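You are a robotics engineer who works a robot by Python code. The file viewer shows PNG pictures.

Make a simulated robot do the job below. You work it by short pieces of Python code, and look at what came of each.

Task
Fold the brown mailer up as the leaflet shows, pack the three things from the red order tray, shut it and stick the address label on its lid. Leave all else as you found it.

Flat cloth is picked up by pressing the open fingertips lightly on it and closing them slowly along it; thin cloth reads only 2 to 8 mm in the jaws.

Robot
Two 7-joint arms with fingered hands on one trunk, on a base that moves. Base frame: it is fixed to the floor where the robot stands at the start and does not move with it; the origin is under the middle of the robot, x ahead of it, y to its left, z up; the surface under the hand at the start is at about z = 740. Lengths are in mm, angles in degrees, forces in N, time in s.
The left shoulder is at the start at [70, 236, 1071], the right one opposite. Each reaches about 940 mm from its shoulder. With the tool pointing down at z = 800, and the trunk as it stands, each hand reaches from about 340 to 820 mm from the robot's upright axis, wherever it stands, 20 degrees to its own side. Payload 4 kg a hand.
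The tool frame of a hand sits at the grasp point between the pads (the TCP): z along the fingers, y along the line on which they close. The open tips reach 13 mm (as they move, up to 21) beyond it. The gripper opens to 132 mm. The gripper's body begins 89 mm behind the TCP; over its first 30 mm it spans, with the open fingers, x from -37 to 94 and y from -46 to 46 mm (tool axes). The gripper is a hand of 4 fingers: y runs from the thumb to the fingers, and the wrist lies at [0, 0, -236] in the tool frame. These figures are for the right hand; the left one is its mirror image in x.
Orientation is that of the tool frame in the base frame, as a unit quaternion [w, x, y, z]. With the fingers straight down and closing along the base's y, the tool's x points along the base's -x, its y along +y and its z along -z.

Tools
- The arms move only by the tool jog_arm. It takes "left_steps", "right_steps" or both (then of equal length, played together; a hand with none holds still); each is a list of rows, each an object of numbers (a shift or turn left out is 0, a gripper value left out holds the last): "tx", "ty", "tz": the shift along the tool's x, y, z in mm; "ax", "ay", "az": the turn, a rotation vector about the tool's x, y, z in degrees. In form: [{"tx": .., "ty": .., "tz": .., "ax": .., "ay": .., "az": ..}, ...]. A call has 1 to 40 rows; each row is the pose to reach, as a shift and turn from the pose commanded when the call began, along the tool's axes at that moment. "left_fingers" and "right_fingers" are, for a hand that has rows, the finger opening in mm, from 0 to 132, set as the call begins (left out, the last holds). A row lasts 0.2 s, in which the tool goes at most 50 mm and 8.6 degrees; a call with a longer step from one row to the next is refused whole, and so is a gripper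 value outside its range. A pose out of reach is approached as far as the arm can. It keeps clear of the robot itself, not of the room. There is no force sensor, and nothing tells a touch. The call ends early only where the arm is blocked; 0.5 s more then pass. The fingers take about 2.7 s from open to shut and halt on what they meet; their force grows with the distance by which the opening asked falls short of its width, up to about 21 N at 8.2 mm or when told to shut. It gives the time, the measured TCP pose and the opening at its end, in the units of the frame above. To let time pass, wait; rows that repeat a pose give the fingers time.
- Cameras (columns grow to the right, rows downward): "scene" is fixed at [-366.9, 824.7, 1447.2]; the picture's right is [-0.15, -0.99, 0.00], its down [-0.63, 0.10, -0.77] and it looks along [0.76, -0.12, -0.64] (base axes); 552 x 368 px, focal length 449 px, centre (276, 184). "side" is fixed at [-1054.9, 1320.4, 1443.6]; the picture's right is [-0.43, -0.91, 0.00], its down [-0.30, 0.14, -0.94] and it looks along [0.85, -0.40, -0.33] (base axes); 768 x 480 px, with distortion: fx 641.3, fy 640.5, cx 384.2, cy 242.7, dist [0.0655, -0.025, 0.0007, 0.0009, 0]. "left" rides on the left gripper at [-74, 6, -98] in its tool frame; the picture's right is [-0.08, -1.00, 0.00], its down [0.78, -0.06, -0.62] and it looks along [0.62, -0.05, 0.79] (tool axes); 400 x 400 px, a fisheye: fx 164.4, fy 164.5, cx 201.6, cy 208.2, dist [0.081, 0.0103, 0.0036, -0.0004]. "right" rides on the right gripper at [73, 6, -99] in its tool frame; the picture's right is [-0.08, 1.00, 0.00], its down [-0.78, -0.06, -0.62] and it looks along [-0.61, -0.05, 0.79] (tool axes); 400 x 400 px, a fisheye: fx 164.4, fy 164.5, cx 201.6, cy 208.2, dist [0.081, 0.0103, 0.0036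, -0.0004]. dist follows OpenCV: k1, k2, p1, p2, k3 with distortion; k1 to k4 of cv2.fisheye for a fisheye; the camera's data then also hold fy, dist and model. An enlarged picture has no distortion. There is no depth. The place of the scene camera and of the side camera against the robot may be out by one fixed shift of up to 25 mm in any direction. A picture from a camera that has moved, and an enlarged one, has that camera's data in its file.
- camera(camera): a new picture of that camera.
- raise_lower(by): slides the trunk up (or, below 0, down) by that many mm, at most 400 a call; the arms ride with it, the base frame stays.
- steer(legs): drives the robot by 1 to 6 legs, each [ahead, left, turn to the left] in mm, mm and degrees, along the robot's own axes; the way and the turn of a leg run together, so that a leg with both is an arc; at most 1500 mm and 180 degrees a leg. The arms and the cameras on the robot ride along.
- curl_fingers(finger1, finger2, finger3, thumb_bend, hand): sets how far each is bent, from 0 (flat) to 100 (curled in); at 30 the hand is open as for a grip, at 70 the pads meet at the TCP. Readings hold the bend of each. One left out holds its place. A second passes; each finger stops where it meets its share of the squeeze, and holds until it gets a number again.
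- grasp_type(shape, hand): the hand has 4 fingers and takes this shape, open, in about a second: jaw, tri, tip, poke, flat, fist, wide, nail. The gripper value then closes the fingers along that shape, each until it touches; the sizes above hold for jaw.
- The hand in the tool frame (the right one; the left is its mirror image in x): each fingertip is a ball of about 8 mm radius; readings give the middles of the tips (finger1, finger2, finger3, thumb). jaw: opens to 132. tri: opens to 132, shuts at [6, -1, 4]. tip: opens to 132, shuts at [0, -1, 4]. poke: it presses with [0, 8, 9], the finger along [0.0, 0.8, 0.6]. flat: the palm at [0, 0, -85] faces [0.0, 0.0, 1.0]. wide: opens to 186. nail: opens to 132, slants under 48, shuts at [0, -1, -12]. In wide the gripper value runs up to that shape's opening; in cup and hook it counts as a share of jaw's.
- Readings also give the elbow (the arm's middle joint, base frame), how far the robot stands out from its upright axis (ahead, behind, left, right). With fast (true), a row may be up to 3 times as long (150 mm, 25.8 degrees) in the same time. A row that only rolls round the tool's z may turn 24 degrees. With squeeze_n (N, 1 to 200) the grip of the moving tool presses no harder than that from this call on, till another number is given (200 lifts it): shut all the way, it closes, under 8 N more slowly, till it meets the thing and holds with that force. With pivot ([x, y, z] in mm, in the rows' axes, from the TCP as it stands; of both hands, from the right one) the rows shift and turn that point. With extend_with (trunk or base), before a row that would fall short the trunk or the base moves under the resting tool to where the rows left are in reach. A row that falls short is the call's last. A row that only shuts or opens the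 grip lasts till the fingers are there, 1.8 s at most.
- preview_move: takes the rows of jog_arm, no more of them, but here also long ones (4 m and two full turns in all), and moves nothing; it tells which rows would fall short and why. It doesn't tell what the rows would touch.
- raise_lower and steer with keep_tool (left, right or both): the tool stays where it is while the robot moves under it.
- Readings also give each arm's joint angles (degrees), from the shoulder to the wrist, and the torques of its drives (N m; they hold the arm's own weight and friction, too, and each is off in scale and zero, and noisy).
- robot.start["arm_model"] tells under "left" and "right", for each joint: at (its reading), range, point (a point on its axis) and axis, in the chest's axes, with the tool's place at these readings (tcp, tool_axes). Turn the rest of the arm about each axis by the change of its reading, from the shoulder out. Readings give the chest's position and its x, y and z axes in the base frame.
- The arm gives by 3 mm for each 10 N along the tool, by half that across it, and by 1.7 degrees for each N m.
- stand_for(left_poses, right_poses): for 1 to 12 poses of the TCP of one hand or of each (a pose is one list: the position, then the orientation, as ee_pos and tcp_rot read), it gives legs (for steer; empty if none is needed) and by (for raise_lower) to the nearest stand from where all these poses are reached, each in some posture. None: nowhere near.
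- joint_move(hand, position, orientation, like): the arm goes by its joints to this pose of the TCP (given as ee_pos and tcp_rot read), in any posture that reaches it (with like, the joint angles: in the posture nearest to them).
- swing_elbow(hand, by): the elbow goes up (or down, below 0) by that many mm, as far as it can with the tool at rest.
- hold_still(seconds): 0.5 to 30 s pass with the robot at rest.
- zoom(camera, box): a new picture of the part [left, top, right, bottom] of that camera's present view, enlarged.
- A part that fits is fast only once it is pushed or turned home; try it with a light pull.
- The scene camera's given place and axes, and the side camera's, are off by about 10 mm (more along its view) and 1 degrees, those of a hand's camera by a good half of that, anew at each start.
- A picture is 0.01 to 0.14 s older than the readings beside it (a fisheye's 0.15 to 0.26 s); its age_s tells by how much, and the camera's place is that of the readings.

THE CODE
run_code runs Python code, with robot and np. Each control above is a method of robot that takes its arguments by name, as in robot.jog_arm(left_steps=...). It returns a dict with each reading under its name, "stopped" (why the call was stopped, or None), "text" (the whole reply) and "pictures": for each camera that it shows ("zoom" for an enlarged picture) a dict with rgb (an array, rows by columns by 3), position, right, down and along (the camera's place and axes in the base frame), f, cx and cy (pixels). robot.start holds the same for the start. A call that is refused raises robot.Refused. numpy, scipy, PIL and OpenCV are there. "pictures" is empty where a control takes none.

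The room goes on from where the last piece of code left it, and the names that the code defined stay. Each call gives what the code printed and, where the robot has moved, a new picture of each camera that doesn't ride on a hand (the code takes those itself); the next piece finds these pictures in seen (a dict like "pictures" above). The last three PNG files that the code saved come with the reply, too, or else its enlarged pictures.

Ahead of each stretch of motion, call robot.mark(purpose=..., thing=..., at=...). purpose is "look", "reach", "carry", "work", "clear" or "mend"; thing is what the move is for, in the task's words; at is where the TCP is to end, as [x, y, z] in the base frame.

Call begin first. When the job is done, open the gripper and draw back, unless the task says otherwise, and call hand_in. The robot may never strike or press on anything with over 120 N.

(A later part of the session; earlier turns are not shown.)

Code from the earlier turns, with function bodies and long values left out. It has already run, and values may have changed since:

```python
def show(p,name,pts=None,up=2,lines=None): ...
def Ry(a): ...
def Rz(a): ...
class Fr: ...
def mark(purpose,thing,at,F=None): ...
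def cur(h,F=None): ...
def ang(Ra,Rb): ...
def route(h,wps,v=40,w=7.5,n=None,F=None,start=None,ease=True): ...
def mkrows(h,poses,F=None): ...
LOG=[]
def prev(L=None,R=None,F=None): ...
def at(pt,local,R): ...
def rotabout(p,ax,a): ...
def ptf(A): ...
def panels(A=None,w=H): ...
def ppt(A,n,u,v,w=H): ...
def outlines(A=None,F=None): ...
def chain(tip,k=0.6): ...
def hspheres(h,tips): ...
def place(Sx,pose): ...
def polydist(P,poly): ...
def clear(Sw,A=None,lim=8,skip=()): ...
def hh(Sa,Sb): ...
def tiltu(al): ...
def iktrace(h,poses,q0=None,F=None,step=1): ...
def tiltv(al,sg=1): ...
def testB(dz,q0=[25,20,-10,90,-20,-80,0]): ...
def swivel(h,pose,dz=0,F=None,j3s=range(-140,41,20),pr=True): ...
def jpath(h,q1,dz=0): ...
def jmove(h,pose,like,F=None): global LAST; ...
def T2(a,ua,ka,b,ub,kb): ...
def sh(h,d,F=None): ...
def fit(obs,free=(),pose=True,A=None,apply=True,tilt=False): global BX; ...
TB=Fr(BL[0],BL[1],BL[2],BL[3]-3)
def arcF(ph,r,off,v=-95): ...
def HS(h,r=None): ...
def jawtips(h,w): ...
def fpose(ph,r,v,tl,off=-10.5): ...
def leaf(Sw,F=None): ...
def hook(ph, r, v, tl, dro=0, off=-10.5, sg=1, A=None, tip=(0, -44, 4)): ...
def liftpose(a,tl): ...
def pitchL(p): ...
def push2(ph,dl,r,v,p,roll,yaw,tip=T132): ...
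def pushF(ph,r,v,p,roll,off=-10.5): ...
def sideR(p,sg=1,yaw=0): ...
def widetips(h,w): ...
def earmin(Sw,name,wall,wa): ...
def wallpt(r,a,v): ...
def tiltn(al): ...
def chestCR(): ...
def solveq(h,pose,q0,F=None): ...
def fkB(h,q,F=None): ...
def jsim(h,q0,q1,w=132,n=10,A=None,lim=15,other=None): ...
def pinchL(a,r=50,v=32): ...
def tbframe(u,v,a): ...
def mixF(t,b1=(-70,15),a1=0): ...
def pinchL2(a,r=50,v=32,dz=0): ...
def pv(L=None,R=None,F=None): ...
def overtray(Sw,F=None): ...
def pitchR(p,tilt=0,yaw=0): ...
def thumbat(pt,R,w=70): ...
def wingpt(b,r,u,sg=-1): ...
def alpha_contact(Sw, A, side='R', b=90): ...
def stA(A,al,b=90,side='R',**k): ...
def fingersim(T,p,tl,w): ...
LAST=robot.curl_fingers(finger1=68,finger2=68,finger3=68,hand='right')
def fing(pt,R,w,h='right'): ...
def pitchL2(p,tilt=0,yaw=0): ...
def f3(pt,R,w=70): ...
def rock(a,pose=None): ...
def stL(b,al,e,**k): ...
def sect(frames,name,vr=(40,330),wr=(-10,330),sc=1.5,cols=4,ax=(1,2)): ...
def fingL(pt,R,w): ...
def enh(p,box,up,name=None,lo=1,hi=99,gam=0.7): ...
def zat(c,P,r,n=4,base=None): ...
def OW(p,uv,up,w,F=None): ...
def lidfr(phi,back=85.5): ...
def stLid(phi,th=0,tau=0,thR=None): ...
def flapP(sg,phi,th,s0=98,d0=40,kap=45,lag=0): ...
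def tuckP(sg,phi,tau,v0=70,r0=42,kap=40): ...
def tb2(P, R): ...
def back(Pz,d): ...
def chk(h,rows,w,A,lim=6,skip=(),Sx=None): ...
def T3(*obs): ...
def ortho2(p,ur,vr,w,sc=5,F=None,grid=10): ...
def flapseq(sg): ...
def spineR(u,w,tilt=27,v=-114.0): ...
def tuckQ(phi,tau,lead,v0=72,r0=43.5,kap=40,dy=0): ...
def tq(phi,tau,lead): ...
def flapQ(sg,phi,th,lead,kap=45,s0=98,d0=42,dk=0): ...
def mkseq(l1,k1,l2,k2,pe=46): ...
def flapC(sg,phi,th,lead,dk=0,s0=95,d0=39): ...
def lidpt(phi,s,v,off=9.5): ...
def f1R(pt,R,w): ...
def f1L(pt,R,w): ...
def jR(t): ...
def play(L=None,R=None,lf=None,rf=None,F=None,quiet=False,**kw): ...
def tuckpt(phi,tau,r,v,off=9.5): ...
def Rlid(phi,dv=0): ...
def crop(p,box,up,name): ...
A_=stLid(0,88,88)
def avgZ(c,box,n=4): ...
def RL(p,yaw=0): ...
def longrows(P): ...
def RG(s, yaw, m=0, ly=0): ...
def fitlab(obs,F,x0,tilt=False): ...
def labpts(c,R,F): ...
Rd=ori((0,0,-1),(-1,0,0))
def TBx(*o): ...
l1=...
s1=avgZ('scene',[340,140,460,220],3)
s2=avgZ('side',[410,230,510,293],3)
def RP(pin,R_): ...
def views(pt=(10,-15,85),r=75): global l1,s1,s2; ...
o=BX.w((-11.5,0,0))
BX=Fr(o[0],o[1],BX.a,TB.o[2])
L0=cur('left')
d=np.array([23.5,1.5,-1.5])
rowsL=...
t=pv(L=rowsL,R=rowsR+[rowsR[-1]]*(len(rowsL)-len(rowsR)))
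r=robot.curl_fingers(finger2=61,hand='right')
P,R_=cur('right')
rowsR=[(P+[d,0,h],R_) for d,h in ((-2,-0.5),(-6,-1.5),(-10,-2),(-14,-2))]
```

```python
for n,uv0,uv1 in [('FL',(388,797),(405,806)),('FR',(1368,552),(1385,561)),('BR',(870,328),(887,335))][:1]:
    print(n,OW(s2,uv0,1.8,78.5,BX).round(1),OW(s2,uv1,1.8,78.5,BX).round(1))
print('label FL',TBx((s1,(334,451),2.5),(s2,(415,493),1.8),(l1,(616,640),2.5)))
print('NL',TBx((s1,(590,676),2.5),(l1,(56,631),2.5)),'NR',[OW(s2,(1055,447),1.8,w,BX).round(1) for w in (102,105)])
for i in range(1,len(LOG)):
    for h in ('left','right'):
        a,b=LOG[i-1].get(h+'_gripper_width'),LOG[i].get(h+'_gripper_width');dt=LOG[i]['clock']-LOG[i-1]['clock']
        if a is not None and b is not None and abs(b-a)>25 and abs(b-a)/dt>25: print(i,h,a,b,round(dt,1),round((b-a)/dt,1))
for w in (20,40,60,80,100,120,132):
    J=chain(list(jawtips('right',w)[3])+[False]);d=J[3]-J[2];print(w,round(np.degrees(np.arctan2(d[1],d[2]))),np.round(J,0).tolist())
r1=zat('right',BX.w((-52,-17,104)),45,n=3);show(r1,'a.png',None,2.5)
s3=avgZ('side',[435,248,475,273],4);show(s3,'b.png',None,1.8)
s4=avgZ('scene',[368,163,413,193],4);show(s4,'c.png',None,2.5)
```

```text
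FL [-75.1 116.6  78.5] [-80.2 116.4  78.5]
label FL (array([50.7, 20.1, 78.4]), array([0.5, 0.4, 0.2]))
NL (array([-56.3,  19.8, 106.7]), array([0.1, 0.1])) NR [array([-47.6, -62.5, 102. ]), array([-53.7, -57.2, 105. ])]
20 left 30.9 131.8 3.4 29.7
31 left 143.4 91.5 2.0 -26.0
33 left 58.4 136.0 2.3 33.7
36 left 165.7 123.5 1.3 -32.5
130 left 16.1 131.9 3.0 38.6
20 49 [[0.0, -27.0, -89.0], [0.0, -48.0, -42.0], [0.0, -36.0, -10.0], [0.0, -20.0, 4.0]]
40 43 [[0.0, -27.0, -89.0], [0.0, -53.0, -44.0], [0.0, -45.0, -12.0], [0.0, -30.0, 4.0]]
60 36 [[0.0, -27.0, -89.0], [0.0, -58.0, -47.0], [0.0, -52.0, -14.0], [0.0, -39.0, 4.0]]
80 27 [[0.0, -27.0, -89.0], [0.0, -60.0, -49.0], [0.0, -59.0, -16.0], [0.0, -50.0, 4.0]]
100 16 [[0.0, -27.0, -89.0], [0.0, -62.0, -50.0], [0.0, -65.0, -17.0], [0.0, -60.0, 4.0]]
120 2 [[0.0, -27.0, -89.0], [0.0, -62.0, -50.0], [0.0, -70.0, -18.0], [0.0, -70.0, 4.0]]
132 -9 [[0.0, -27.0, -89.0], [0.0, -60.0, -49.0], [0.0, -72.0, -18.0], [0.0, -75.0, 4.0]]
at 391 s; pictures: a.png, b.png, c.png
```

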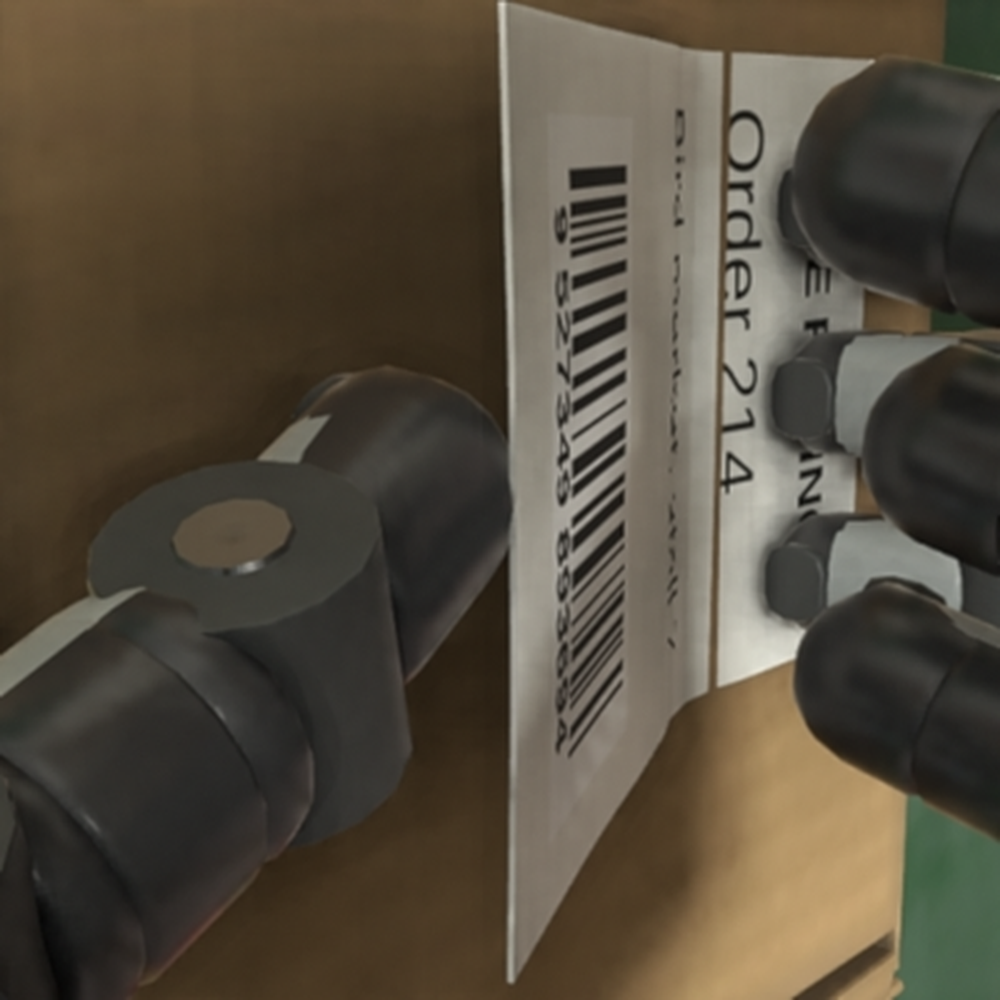

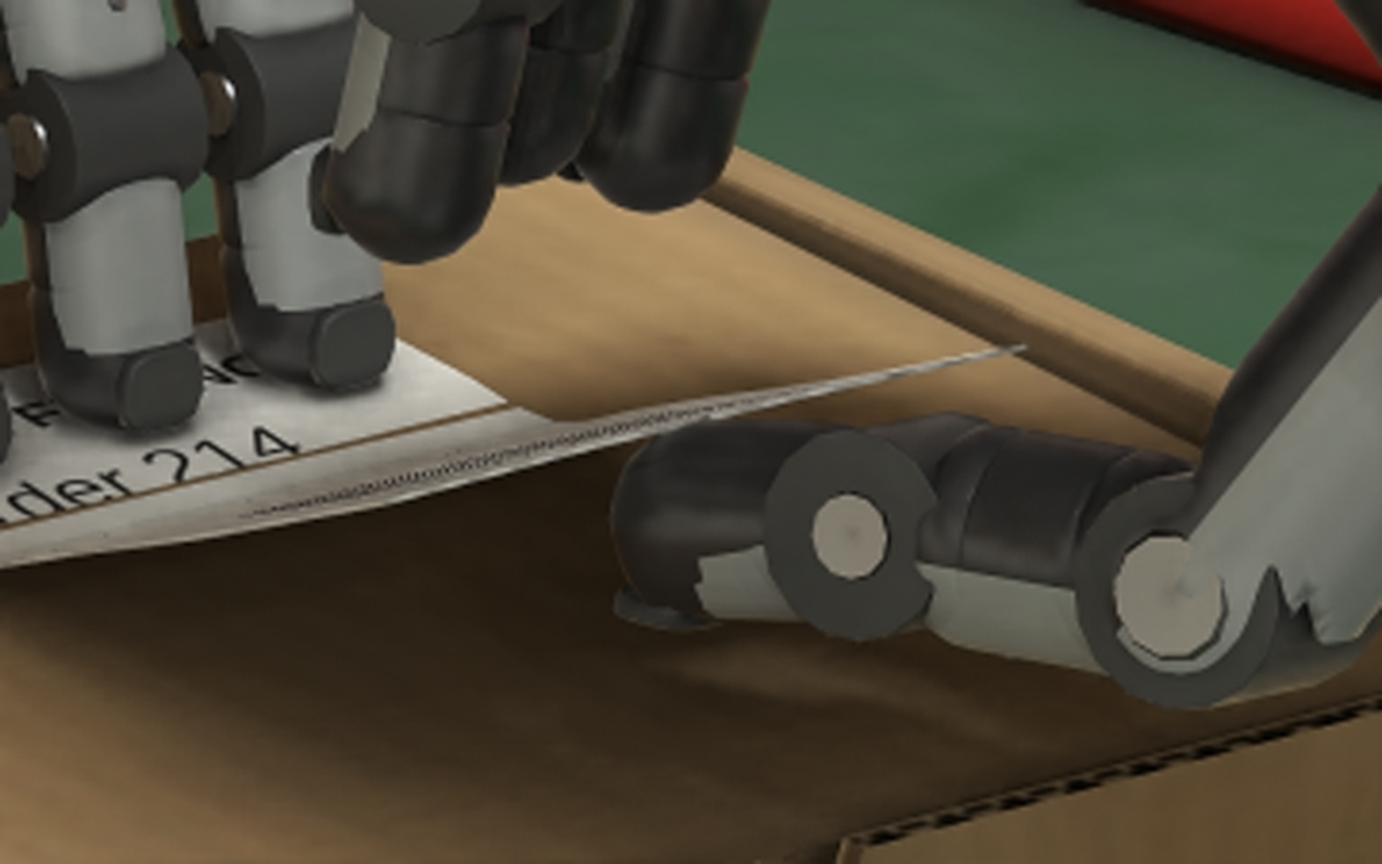

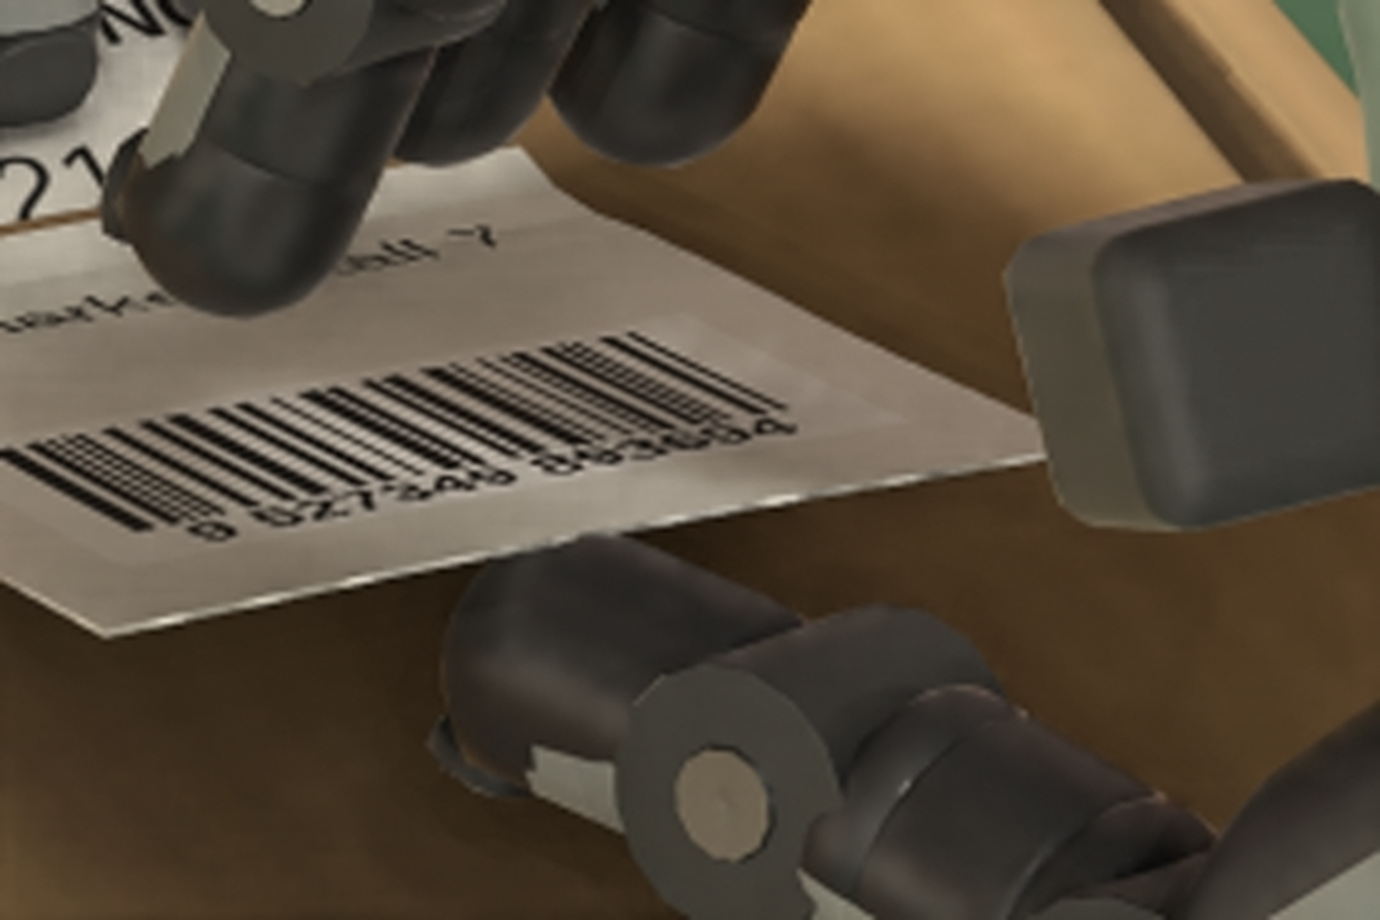

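```python
o=BX.w((-5.1,0,0));BX=Fr(o[0],o[1],BX.a,TB.o[2])
P,R_=cur('right');L0=cur('left');print(P,L0[0],np.round(R_,2))
th0=np.array([0,-21,3.8]);C0=P+R_@th0;print('thumb (cmd)',C0)
def peelrows(dp,wend=132,N=11):
    out=[];ws=[]
    for i in range(1,N+1):
        f=i/N;y=-21+(-(wend/2+10)+21)*f;Rn=Ry(dp*f)@R_
        ph=np.radians(22+(58+dp)*f)
        C=C0+[-6.5*f,0,1.5*f+2*np.sin(np.pi*f)]
        out.append(at(C,(0,y,3.8),Rn));ws.append(max(29,-2*y-20))
    for dd in (3,6,9): out.append(at(C+[-dd,0,0],(0,y,3.8),Rn));ws.append(wend)
    return out,ws
SL=place(hspheres('left',jawtips('left',132)),L0)
for dp in (0,8,14):
    rows,ws=peelrows(dp);print(dp,[hh(SL,place(hspheres('right',jawtips('right',w)),b))[2] for b,w in zip(rows,ws)],pv(R=rows))
rows,ws=peelrows(8)
for b,w in zip(rows,ws): print(b[0].round(0),round(w),clear(place(hspheres('right',jawtips('right',w)),b),A_,lim=15))
```

```text
[-44.19 -20.35 116.21] [119.1 -21.   82.5] [[-0.34  0.63  0.7 ]
 [ 0.92  0.06  0.39]
 [ 0.2   0.78 -0.6 ]]
thumb (cmd) [-54.66 -20.15  97.62]
0 [53.3, 50.9, 48.5, 46.4, 45.3, 44.7, 45.0, 40.9, 35.1, 30.4, 26.7, 29.5, 32.4, 35.3] right hand would fall short: row 14 (row 14: the arm would meet the robot's body; short by 4.0 mm and 0.0 degrees; another posture of the arm reaches the last pose; with extend_with the robot looks for a place from which the rows 
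8 [52.8, 49.6, 46.1, 42.6, 39.7, 37.2, 35.4, 33.5, 25.3, 17.2, 9.5, 12.5, 15.4, 18.4] right hand would fall short: row 8, 9, 10, 11, 12, 13, 14 (row 8: the arm would meet the robot's body; short by 4.0 mm and 1.0 degrees; another posture of the arm reaches the last pose; with extend_with the robot looks for a place
14 [52.3, 48.5, 44.3, 39.9, 35.6, 31.8, 28.2, 24.6, 20.5, 11.1, 1.6, 4.5, 7.3, 10.2] right hand would fall short: row 6, 7, 8, 9, 10, 11, 12, 13, 14 (row 6: the arm would meet the robot's body; short by 4.0 mm and 1.0 degrees; another posture of the arm reaches the last pose; with extend_with the robot looks for a
[-41. -20. 121.] 32 {'front': ('th', 10.4), 'lid': ('th', 8.7), 'tuck': ('th', 8.7)}
[-38. -20. 125.] 42 {'front': ('th', 12.2), 'lid': ('th', 10.6), 'tuck': ('th', 10.8)}
[-35. -19. 129.] 52 {'front': ('th', 14.2), 'lid': ('th', 11.9), 'tuck': ('th', 12.2)}
[-32. -19. 133.] 62 {'lid': ('thtip', 13.2), 'tuck': ('th', 13.4)}
[-29. -19. 137.] 72 {'lid': ('thtip', 13.5), 'tuck': ('th', 14.6)}
[-26. -19. 140.] 82 {'lid': ('thtip', 13.6)}
[-22. -18. 143.] 92 {'lid': ('thtip', 13.6)}
[-19. -18. 146.] 102 {'lid': ('thtip', 13.5)}
[-15. -18. 149.] 112 {'lid': ('thtip', 13.2)}
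[-12. -17. 151.] 122 {'lid': ('thtip', 12.9), 'tuck': ('thtip', 14.8)}
[ -8. -17. 154.] 132 {'lid': ('thtip', 12.4), 'tuck': ('thtip', 14.1)}
[-11. -17. 154.] 132 {'lid': ('thtip', 12.4), 'tuck': ('thtip', 13.2)}
[-14. -17. 154.] 132 {'lid': ('thtip', 12.4), 'tuck': ('thtip', 12.6)}
[-17. -17. 154.] 132 {'lid': ('thtip', 12.4), 'tuck': ('thtip', 12.4)}
at 391 s; pictures: scene, side
```

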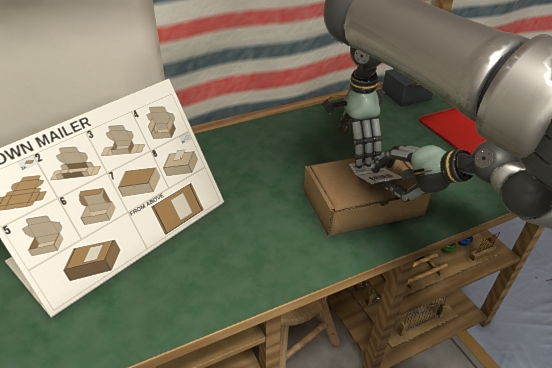

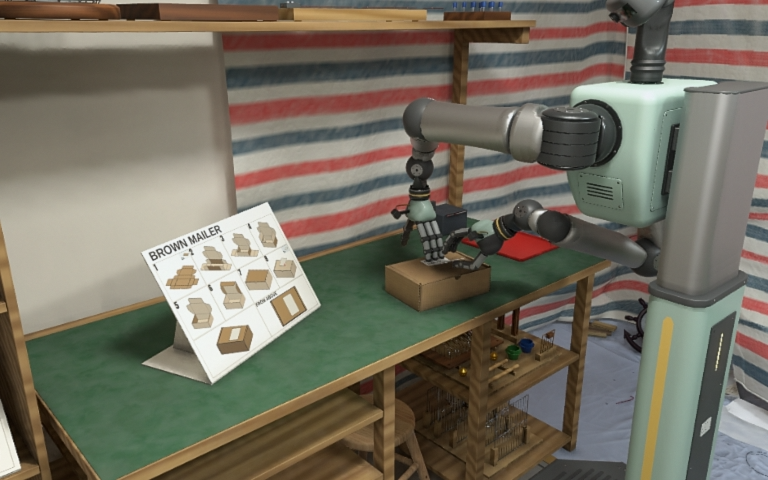

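```python
def peelrows(dp,dy,wend=132,N=11,pull=(3,6,9)):
    out=[];ws=[]
    for i in range(1,N+1):
        f=i/N;y=-21+(-(wend/2+10)+21)*f;Rn=Rz(dy*f)@Ry(dp*f)@R_
        C=C0+[-6.5*f,-1.5*f,1.5*f+2*np.sin(np.pi*f)]
        out.append(at(C,(0,y,3.8),Rn));ws.append(max(29,-2*y-20))
    for dd in pull: out.append(at(C+[-dd,0,0],(0,y,3.8),Rn));ws.append(wend)
    return out,ws
for dp,dy in ((0,8),(4,10),(6,14),(10,18)):
    rows,ws=peelrows(dp,dy,pull=(3,6,9,20,40));print(dp,dy,min(hh(SL,place(hspheres('right',jawtips('right',w)),b))[2] for b,w in zip(rows,ws)),pv(R=rows)[:120])
```

```text
0 8 27.2 every row is in reach
4 10 17.5 every row is in reach
6 14 13.8 every row is in reach
10 18 10.0 right hand would fall short: row 11 (row 11: the arm would meet the robot's body; short by 5.0 mm and 2.0 degrees; anoth
at 391 s; pictures: scene, side
```

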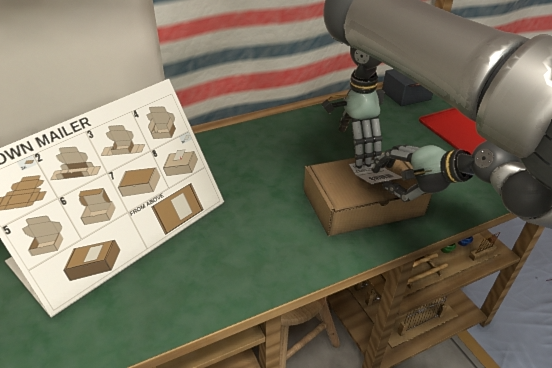

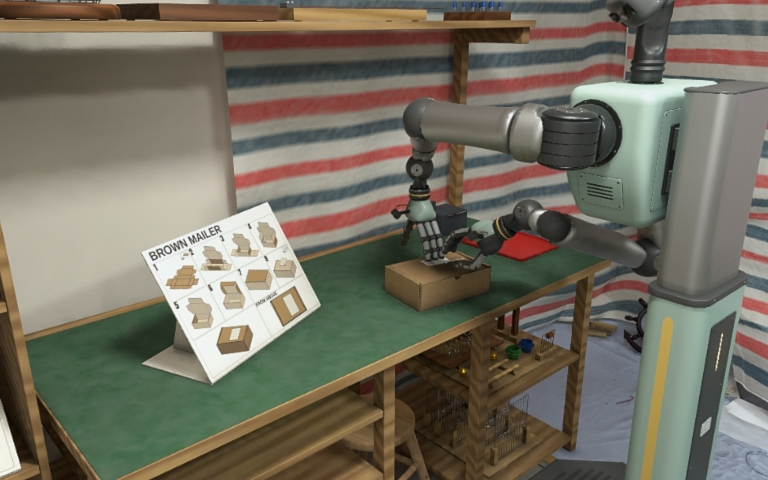

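```python
rows,ws=peelrows(2,9,pull=(2,4.5,7))
rowsL=[(L0[0]+[0,0,h],Rd) for h in (-1.5,-3)]
t=pv(R=rows);print(t)
if 'every row' in t:
    mark('mend','address label',rows[-1][0])
    play(L=rowsL,R=rows,rf=132);print(LAST['left_fingertips'],LAST['right_fingertips'],LAST['left_joint torques']);views()
```

```text
every row is in reach
left tcp [117.9 -20.5  84.4] err [-1.2  0.5  4.9] [-0.1  1.6 -0.2] w 131.9 q [  92   10 -114   64  -70   13  -43] elb [-104.  125.  490.]
   tips [[43.7, 2.5, 81.4], [43.5, -20.3, 81.5], [44.1, -43.7, 81.7], [193.8, -20.9, 78.1]]
right tcp [-25.3  -7.8 159.4] err [-3.   3.4  0.6] [ 0.2 -0.2 -0.1] w 131.8 q [  4  -6 -59 118  61 -64 -23] elb [-336. -355.  149.]
   tips [[13.6, 26.4, 217.3], [24.8, 7.1, 211.5], [35.8, -12.7, 206.8], [-71.3, -18.0, 99.3]]
[[-22.8, 74.1, 5.1], [0.0, 74.3, 5.1], [23.4, 73.6, 4.9], [0.1, -76.1, 4.2]] [[23.3, 73.9, 5.1], [0.3, 73.5, 6.1], [-22.8, 73.8, 6.0], [0.1, -76.3, 3.7]] [26.78, 0.22, 3.26, -2.94, 1.06, -0.92, -0.05]
at 395 s; pictures: scene, side, a.png, b.png, c.png
```

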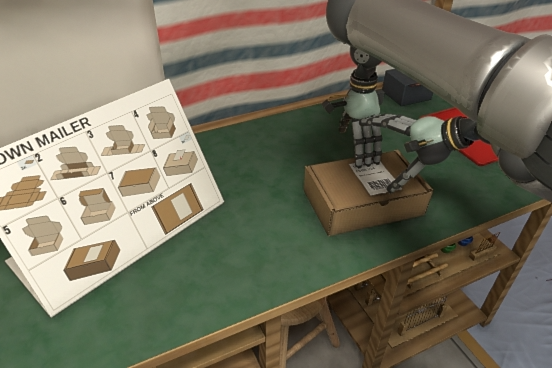

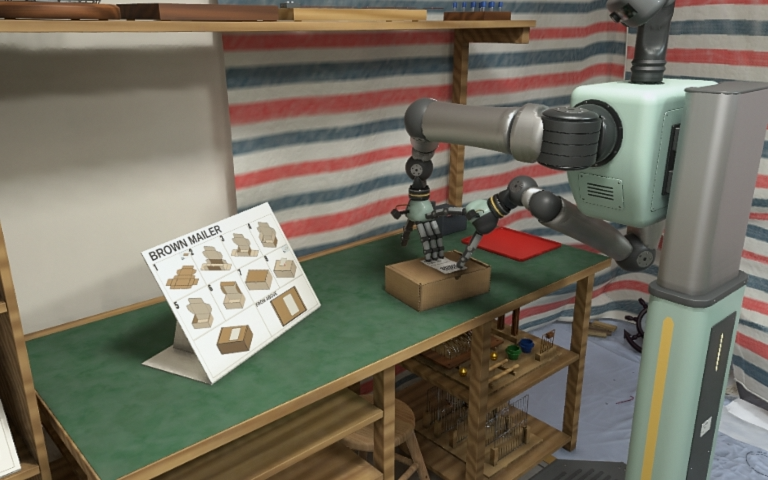

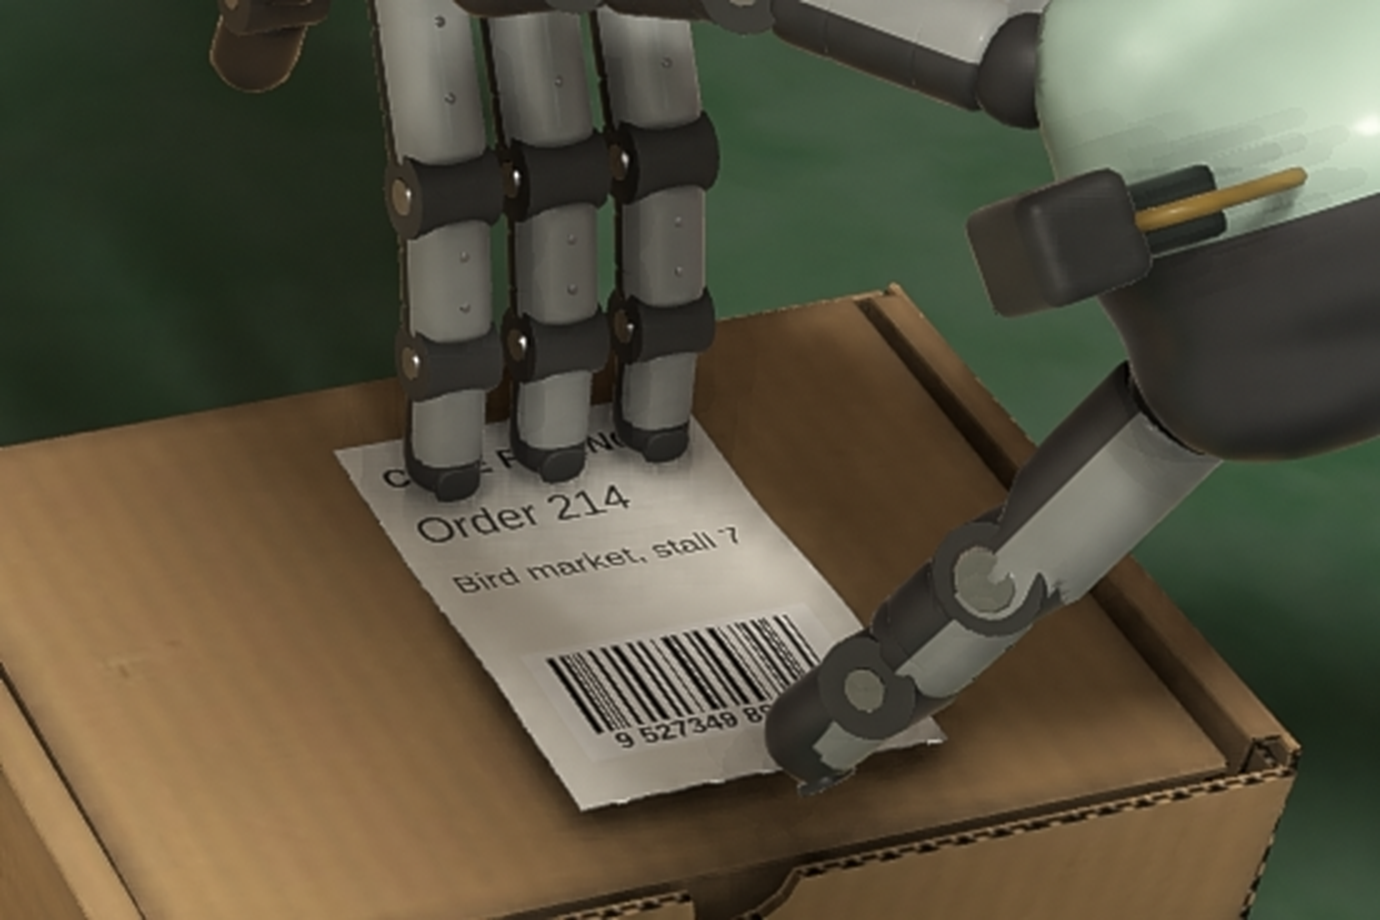

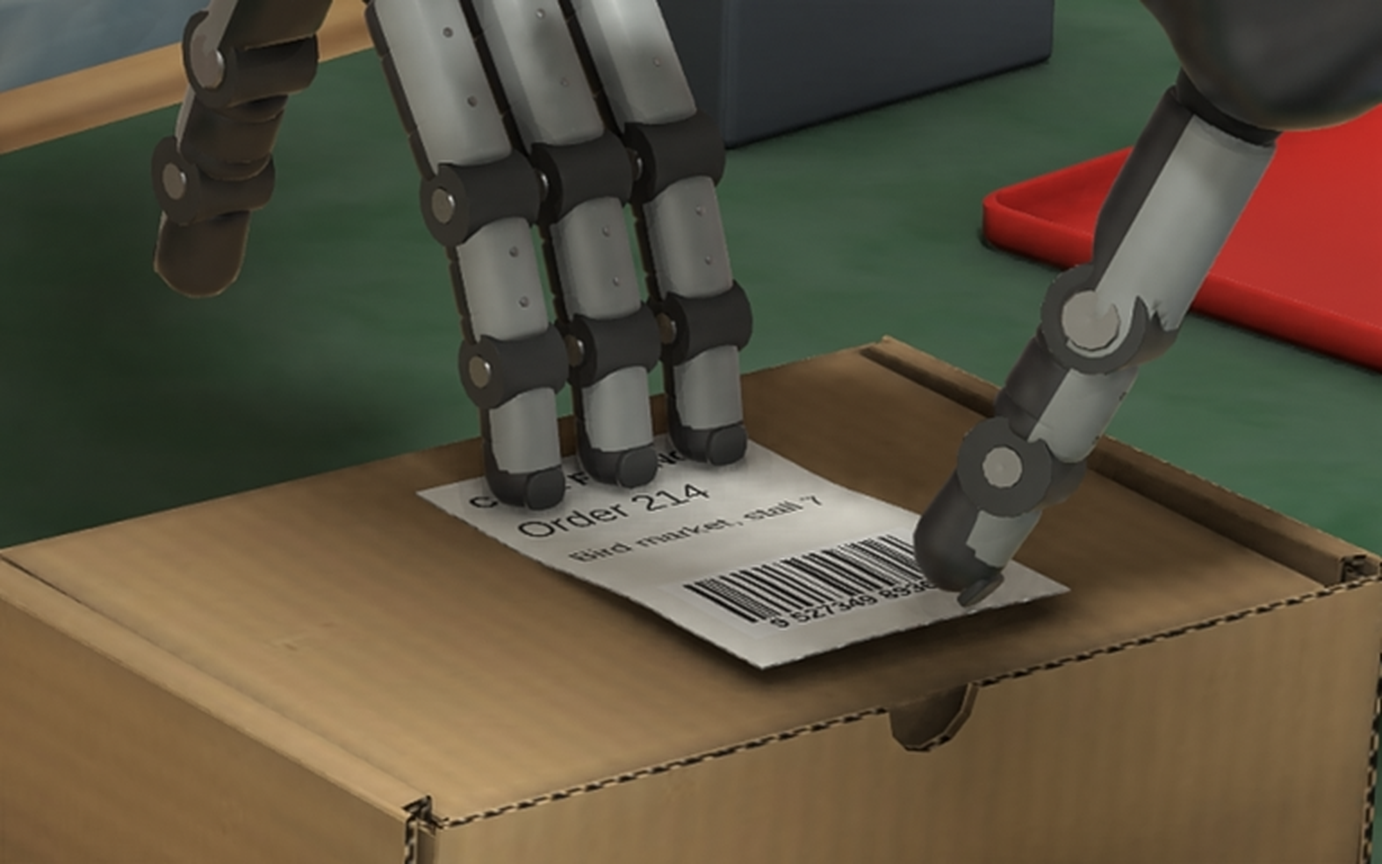

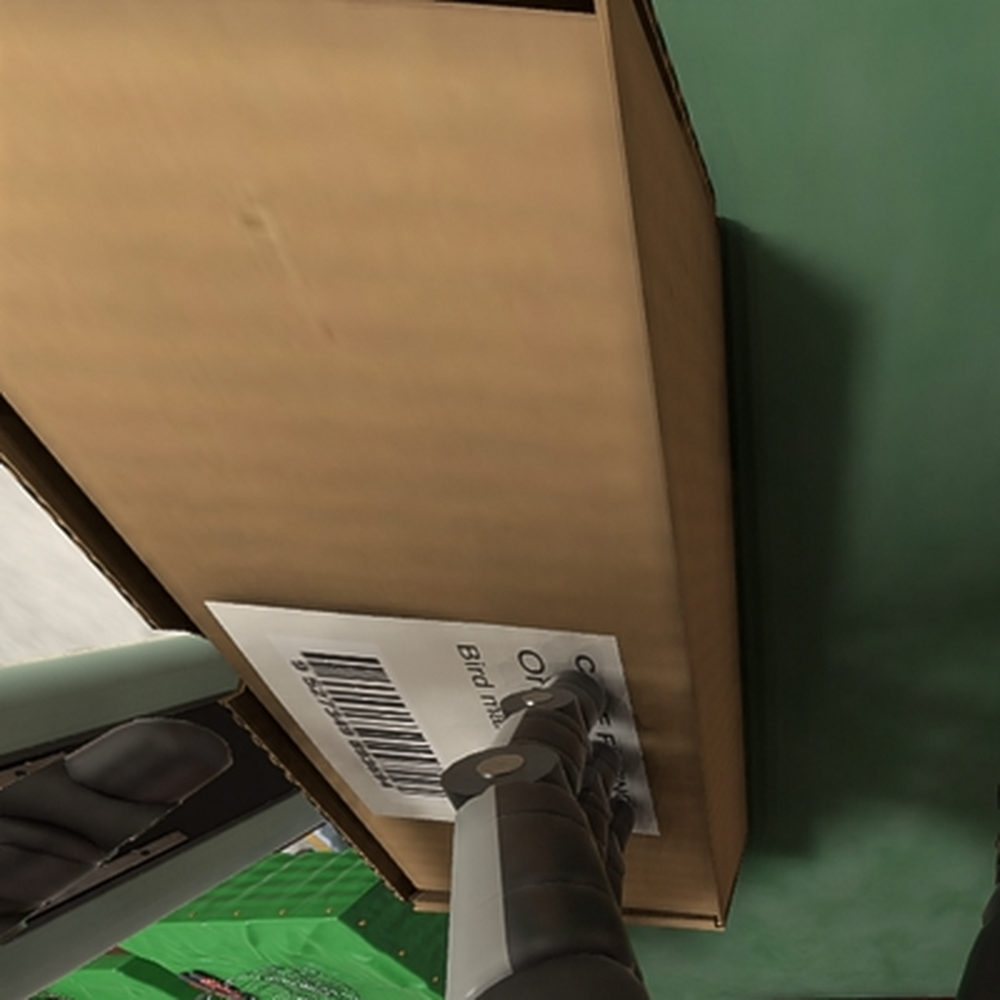

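```python
print('FL',TBx((s1,(334,451),2.5),(s2,(415,493),1.8),(l1,(615,636),2.5)))
print('NL',TBx((s1,(582,810),2.5),(s2,(763,669),1.8),(l1,(205,601),2.5)))
print('NR',TBx((s1,(947,740),2.5),(s2,(1071,590),1.8),(l1,(372,815),2.5)))
print('FR',OW(l1,(659,835),2.5,77,BX).round(1))
print('lid FR',TBx((s1,(1227,766),2.5),(l1,(413,890),2.5)))
P_=panels(A_);print({n:(P_[n][:,2].min().round(1),P_[n][P_[n][:,2].argmin()].round(0).tolist()) for n in P_ if n.startswith(('tuck','dust'))})
for n in P_:
    if n.startswith(('tuck','dustL')): print(n,P_[n].round(0).tolist())
```

```text
FL (array([57.1, 19.8, 77.5]), array([0.7, 0.5, 1.2]))
NL (array([-56.1,  19.8,  77.7]), array([0.6, 0.5, 1.1]))
NR (array([-56.8, -55.6,  77.8]), array([0.6, 0.4, 0.9]))
FR [ 57.3 -54.3  77. ]
lid FR (array([ -73.1, -107.1,   72.9]), array([0.5, 0.5]))
{'tuck': (np.float64(7.5), [-72.0, 80.0, 7.0]), 'dustL': (np.float64(10.7), [13.0, 108.0, 11.0]), 'dustR': (np.float64(10.7), [13.0, -108.0, 11.0])}
tuck [[-70.0, 102.0, 76.0], [-71.0, 102.0, 28.0], [-72.0, 95.0, 13.0], [-72.0, 80.0, 7.0], [-72.0, -80.0, 7.0], [-72.0, -95.0, 13.0], [-71.0, -102.0, 28.0], [-70.0, -102.0, 76.0]]
dustL [[76.0, 106.0, 76.0], [74.0, 107.0, 66.0], [68.0, 107.0, 53.0], [59.0, 107.0, 43.0], [47.0, 108.0, 32.0], [32.0, 108.0, 21.0], [13.0, 108.0, 11.0], [-40.0, 108.0, 11.0], [-63.0, 106.0, 76.0]]
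at 395 s; pictures: none, as the robot has not moved
```

```python
P,R_=cur('right');L0=cur('left')
rowsR=route('right',[(P+[-22,-18,22],R_),(np.array([-85,-130,215.]),Rz(6)@R_),(np.array([-95,-200,225.]),Rz(8)@R_)],v=32)
rowsL=[L0]*2;uprev=L0[0][0]
for uf in (13,-16,-45):
    u=uf+74.5;wl=75.5+0.032*uf;wc=wl+13.2;wp=wl+3.2
    rowsL+=[(np.array([x,-18.5,w]),Rd) for x,w in ((uprev,wc+1),(uprev-.2*(uprev-u),wc+9),(uprev-.8*(uprev-u),wc+10),(u,wc+4),(u,wc-2),(u,wp+2),(u,wp),(u,wp),(u,wp))];uprev=u
rowsL+=[(np.array([u,-18.5,w]),Rd) for w in (wc+1,wc+14,wc+30)]
rowsR+= [rowsR[-1]]*(len(rowsL)-len(rowsR))
cl=[(hh(place(hspheres('left',jawtips('left',132)),a),place(hspheres('right',jawtips('right',132)),b))[2]) for a,b in zip(rowsL,rowsR)];print(len(rowsL),cl)
print([clear(place(hspheres('right',jawtips('right',132)),b),A_,lim=15) for b in rowsR[:6]])
print(clear(place(hspheres('left',jawtips('left',132)),rowsL[-4]),A_,lim=25))
t=pv(L=rowsL,R=rowsR);print(t)
if 'every row' in t and min(cl)>20:
    mark('work','address label',rowsL[-4][0])
    play(L=rowsL,R=rowsR);views()
```

```text
32 [40.3, 58.1, 72.8, 85.7, 94.3, 113.1, 129.1, 145.0, 153.1, 153.1, 153.1, 154.9, 152.6, 141.4, 136.2, 134.9, 133.7, 133.4, 133.4, 133.4, 135.3, 133.7, 124.0, 119.3, 117.9, 116.6, 116.3, 116.3, 116.3, 118.6, 122.1, 123.5]
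[{}, {}, {}, {}, {}, {}]
{'back': ('th', 13.7), 'lid': ('tip1', -5.3), 'tuck': ('tip3', 15.8)}
right hand would fall short: row 6, 7, 8, 9, 10, 11, 12, 13, 14, 15, 16, 17, 18, 19, 20, 21, 22, 23, 24, 25, 26, 27, 28, 29, 30, 31, 32 (row 6: joint 4 at its end (1 is at the shoulder); short by 27.0 mm and 1.0 degrees; the last
at 395 s; pictures: scene, side
```

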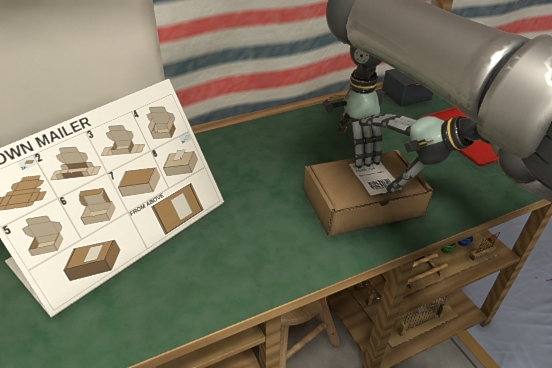

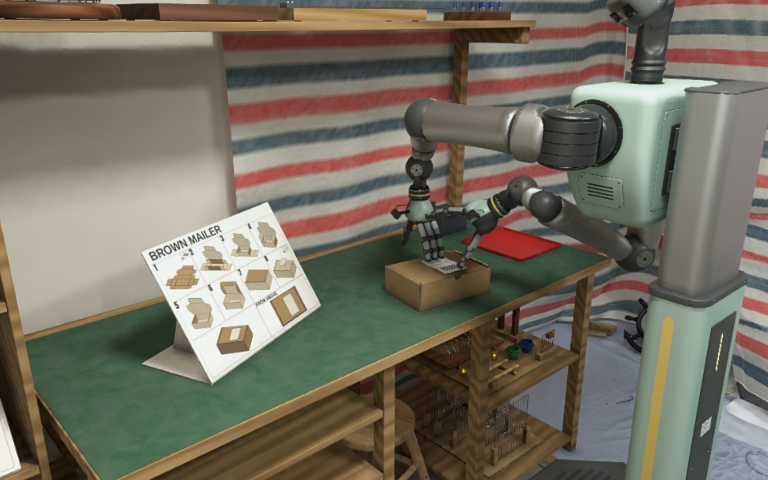

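```python
rowsR=route('right',[(P+[-14,-30,18],R_),(np.array([-18,-130,188.]),Rz(2)@R_),(np.array([45,-245,188.]),Rz(0)@R_)],v=32)
rowsR+= [rowsR[-1]]*(len(rowsL)-len(rowsR))
cl=[(hh(place(hspheres('left',jawtips('left',132)),a),place(hspheres('right',jawtips('right',132)),b))[2]) for a,b in zip(rowsL,rowsR)];print(len(rowsL),cl)
print([clear(place(hspheres('right',jawtips('right',132)),b),A_,lim=20) for b in rowsR[:11]])
t=pv(L=rowsL,R=rowsR);print(t)
if 'every row' in t and min(cl)>20:
    mark('work','address label',rowsL[-4][0])
    play(L=rowsL,R=rowsR);views()
```

```text
32 [38.0, 49.5, 54.8, 59.2, 57.2, 74.5, 94.4, 115.9, 135.2, 144.6, 144.6, 141.7, 139.9, 140.9, 143.0, 144.5, 146.2, 146.8, 146.8, 146.8, 143.9, 143.1, 147.1, 150.1, 151.6, 153.2, 153.8, 153.8, 153.8, 150.8, 148.1, 146.1]
[{'lid': ('thtip', 19.9), 'tuck': ('thtip', 19.9)}, {}, {}, {}, {}, {}, {}, {}, {}, {}, {}]
every row is in reach
left tcp [ 30.8 -17.9 119.2] err [1.3 0.6 2. ] [-0.2  0.  -0.1] w 132.4 q [  98   23 -112   96  -70    6  -26] elb [-133.  200.  524.]
   tips [[-43.3, 5.0, 114.1], [-43.8, -18.5, 113.1], [-42.9, -41.2, 114.4], [106.9, -18.2, 115.0]]
right tcp [  43.  -242.2  187.7] err [-2.   2.8 -0.3] [-0.2 -0.1  0.2] w 131.8 q [  9  34 -12 137 -70 -51  99] elb [-264. -601.  203.]
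   tips [[81.9, -207.4, 245.3], [93.2, -226.7, 239.5], [104.3, -246.4, 235.0], [-3.1, -253.1, 127.8]]
at 404 s; pictures: scene, side, a.png, b.png, c.png
```

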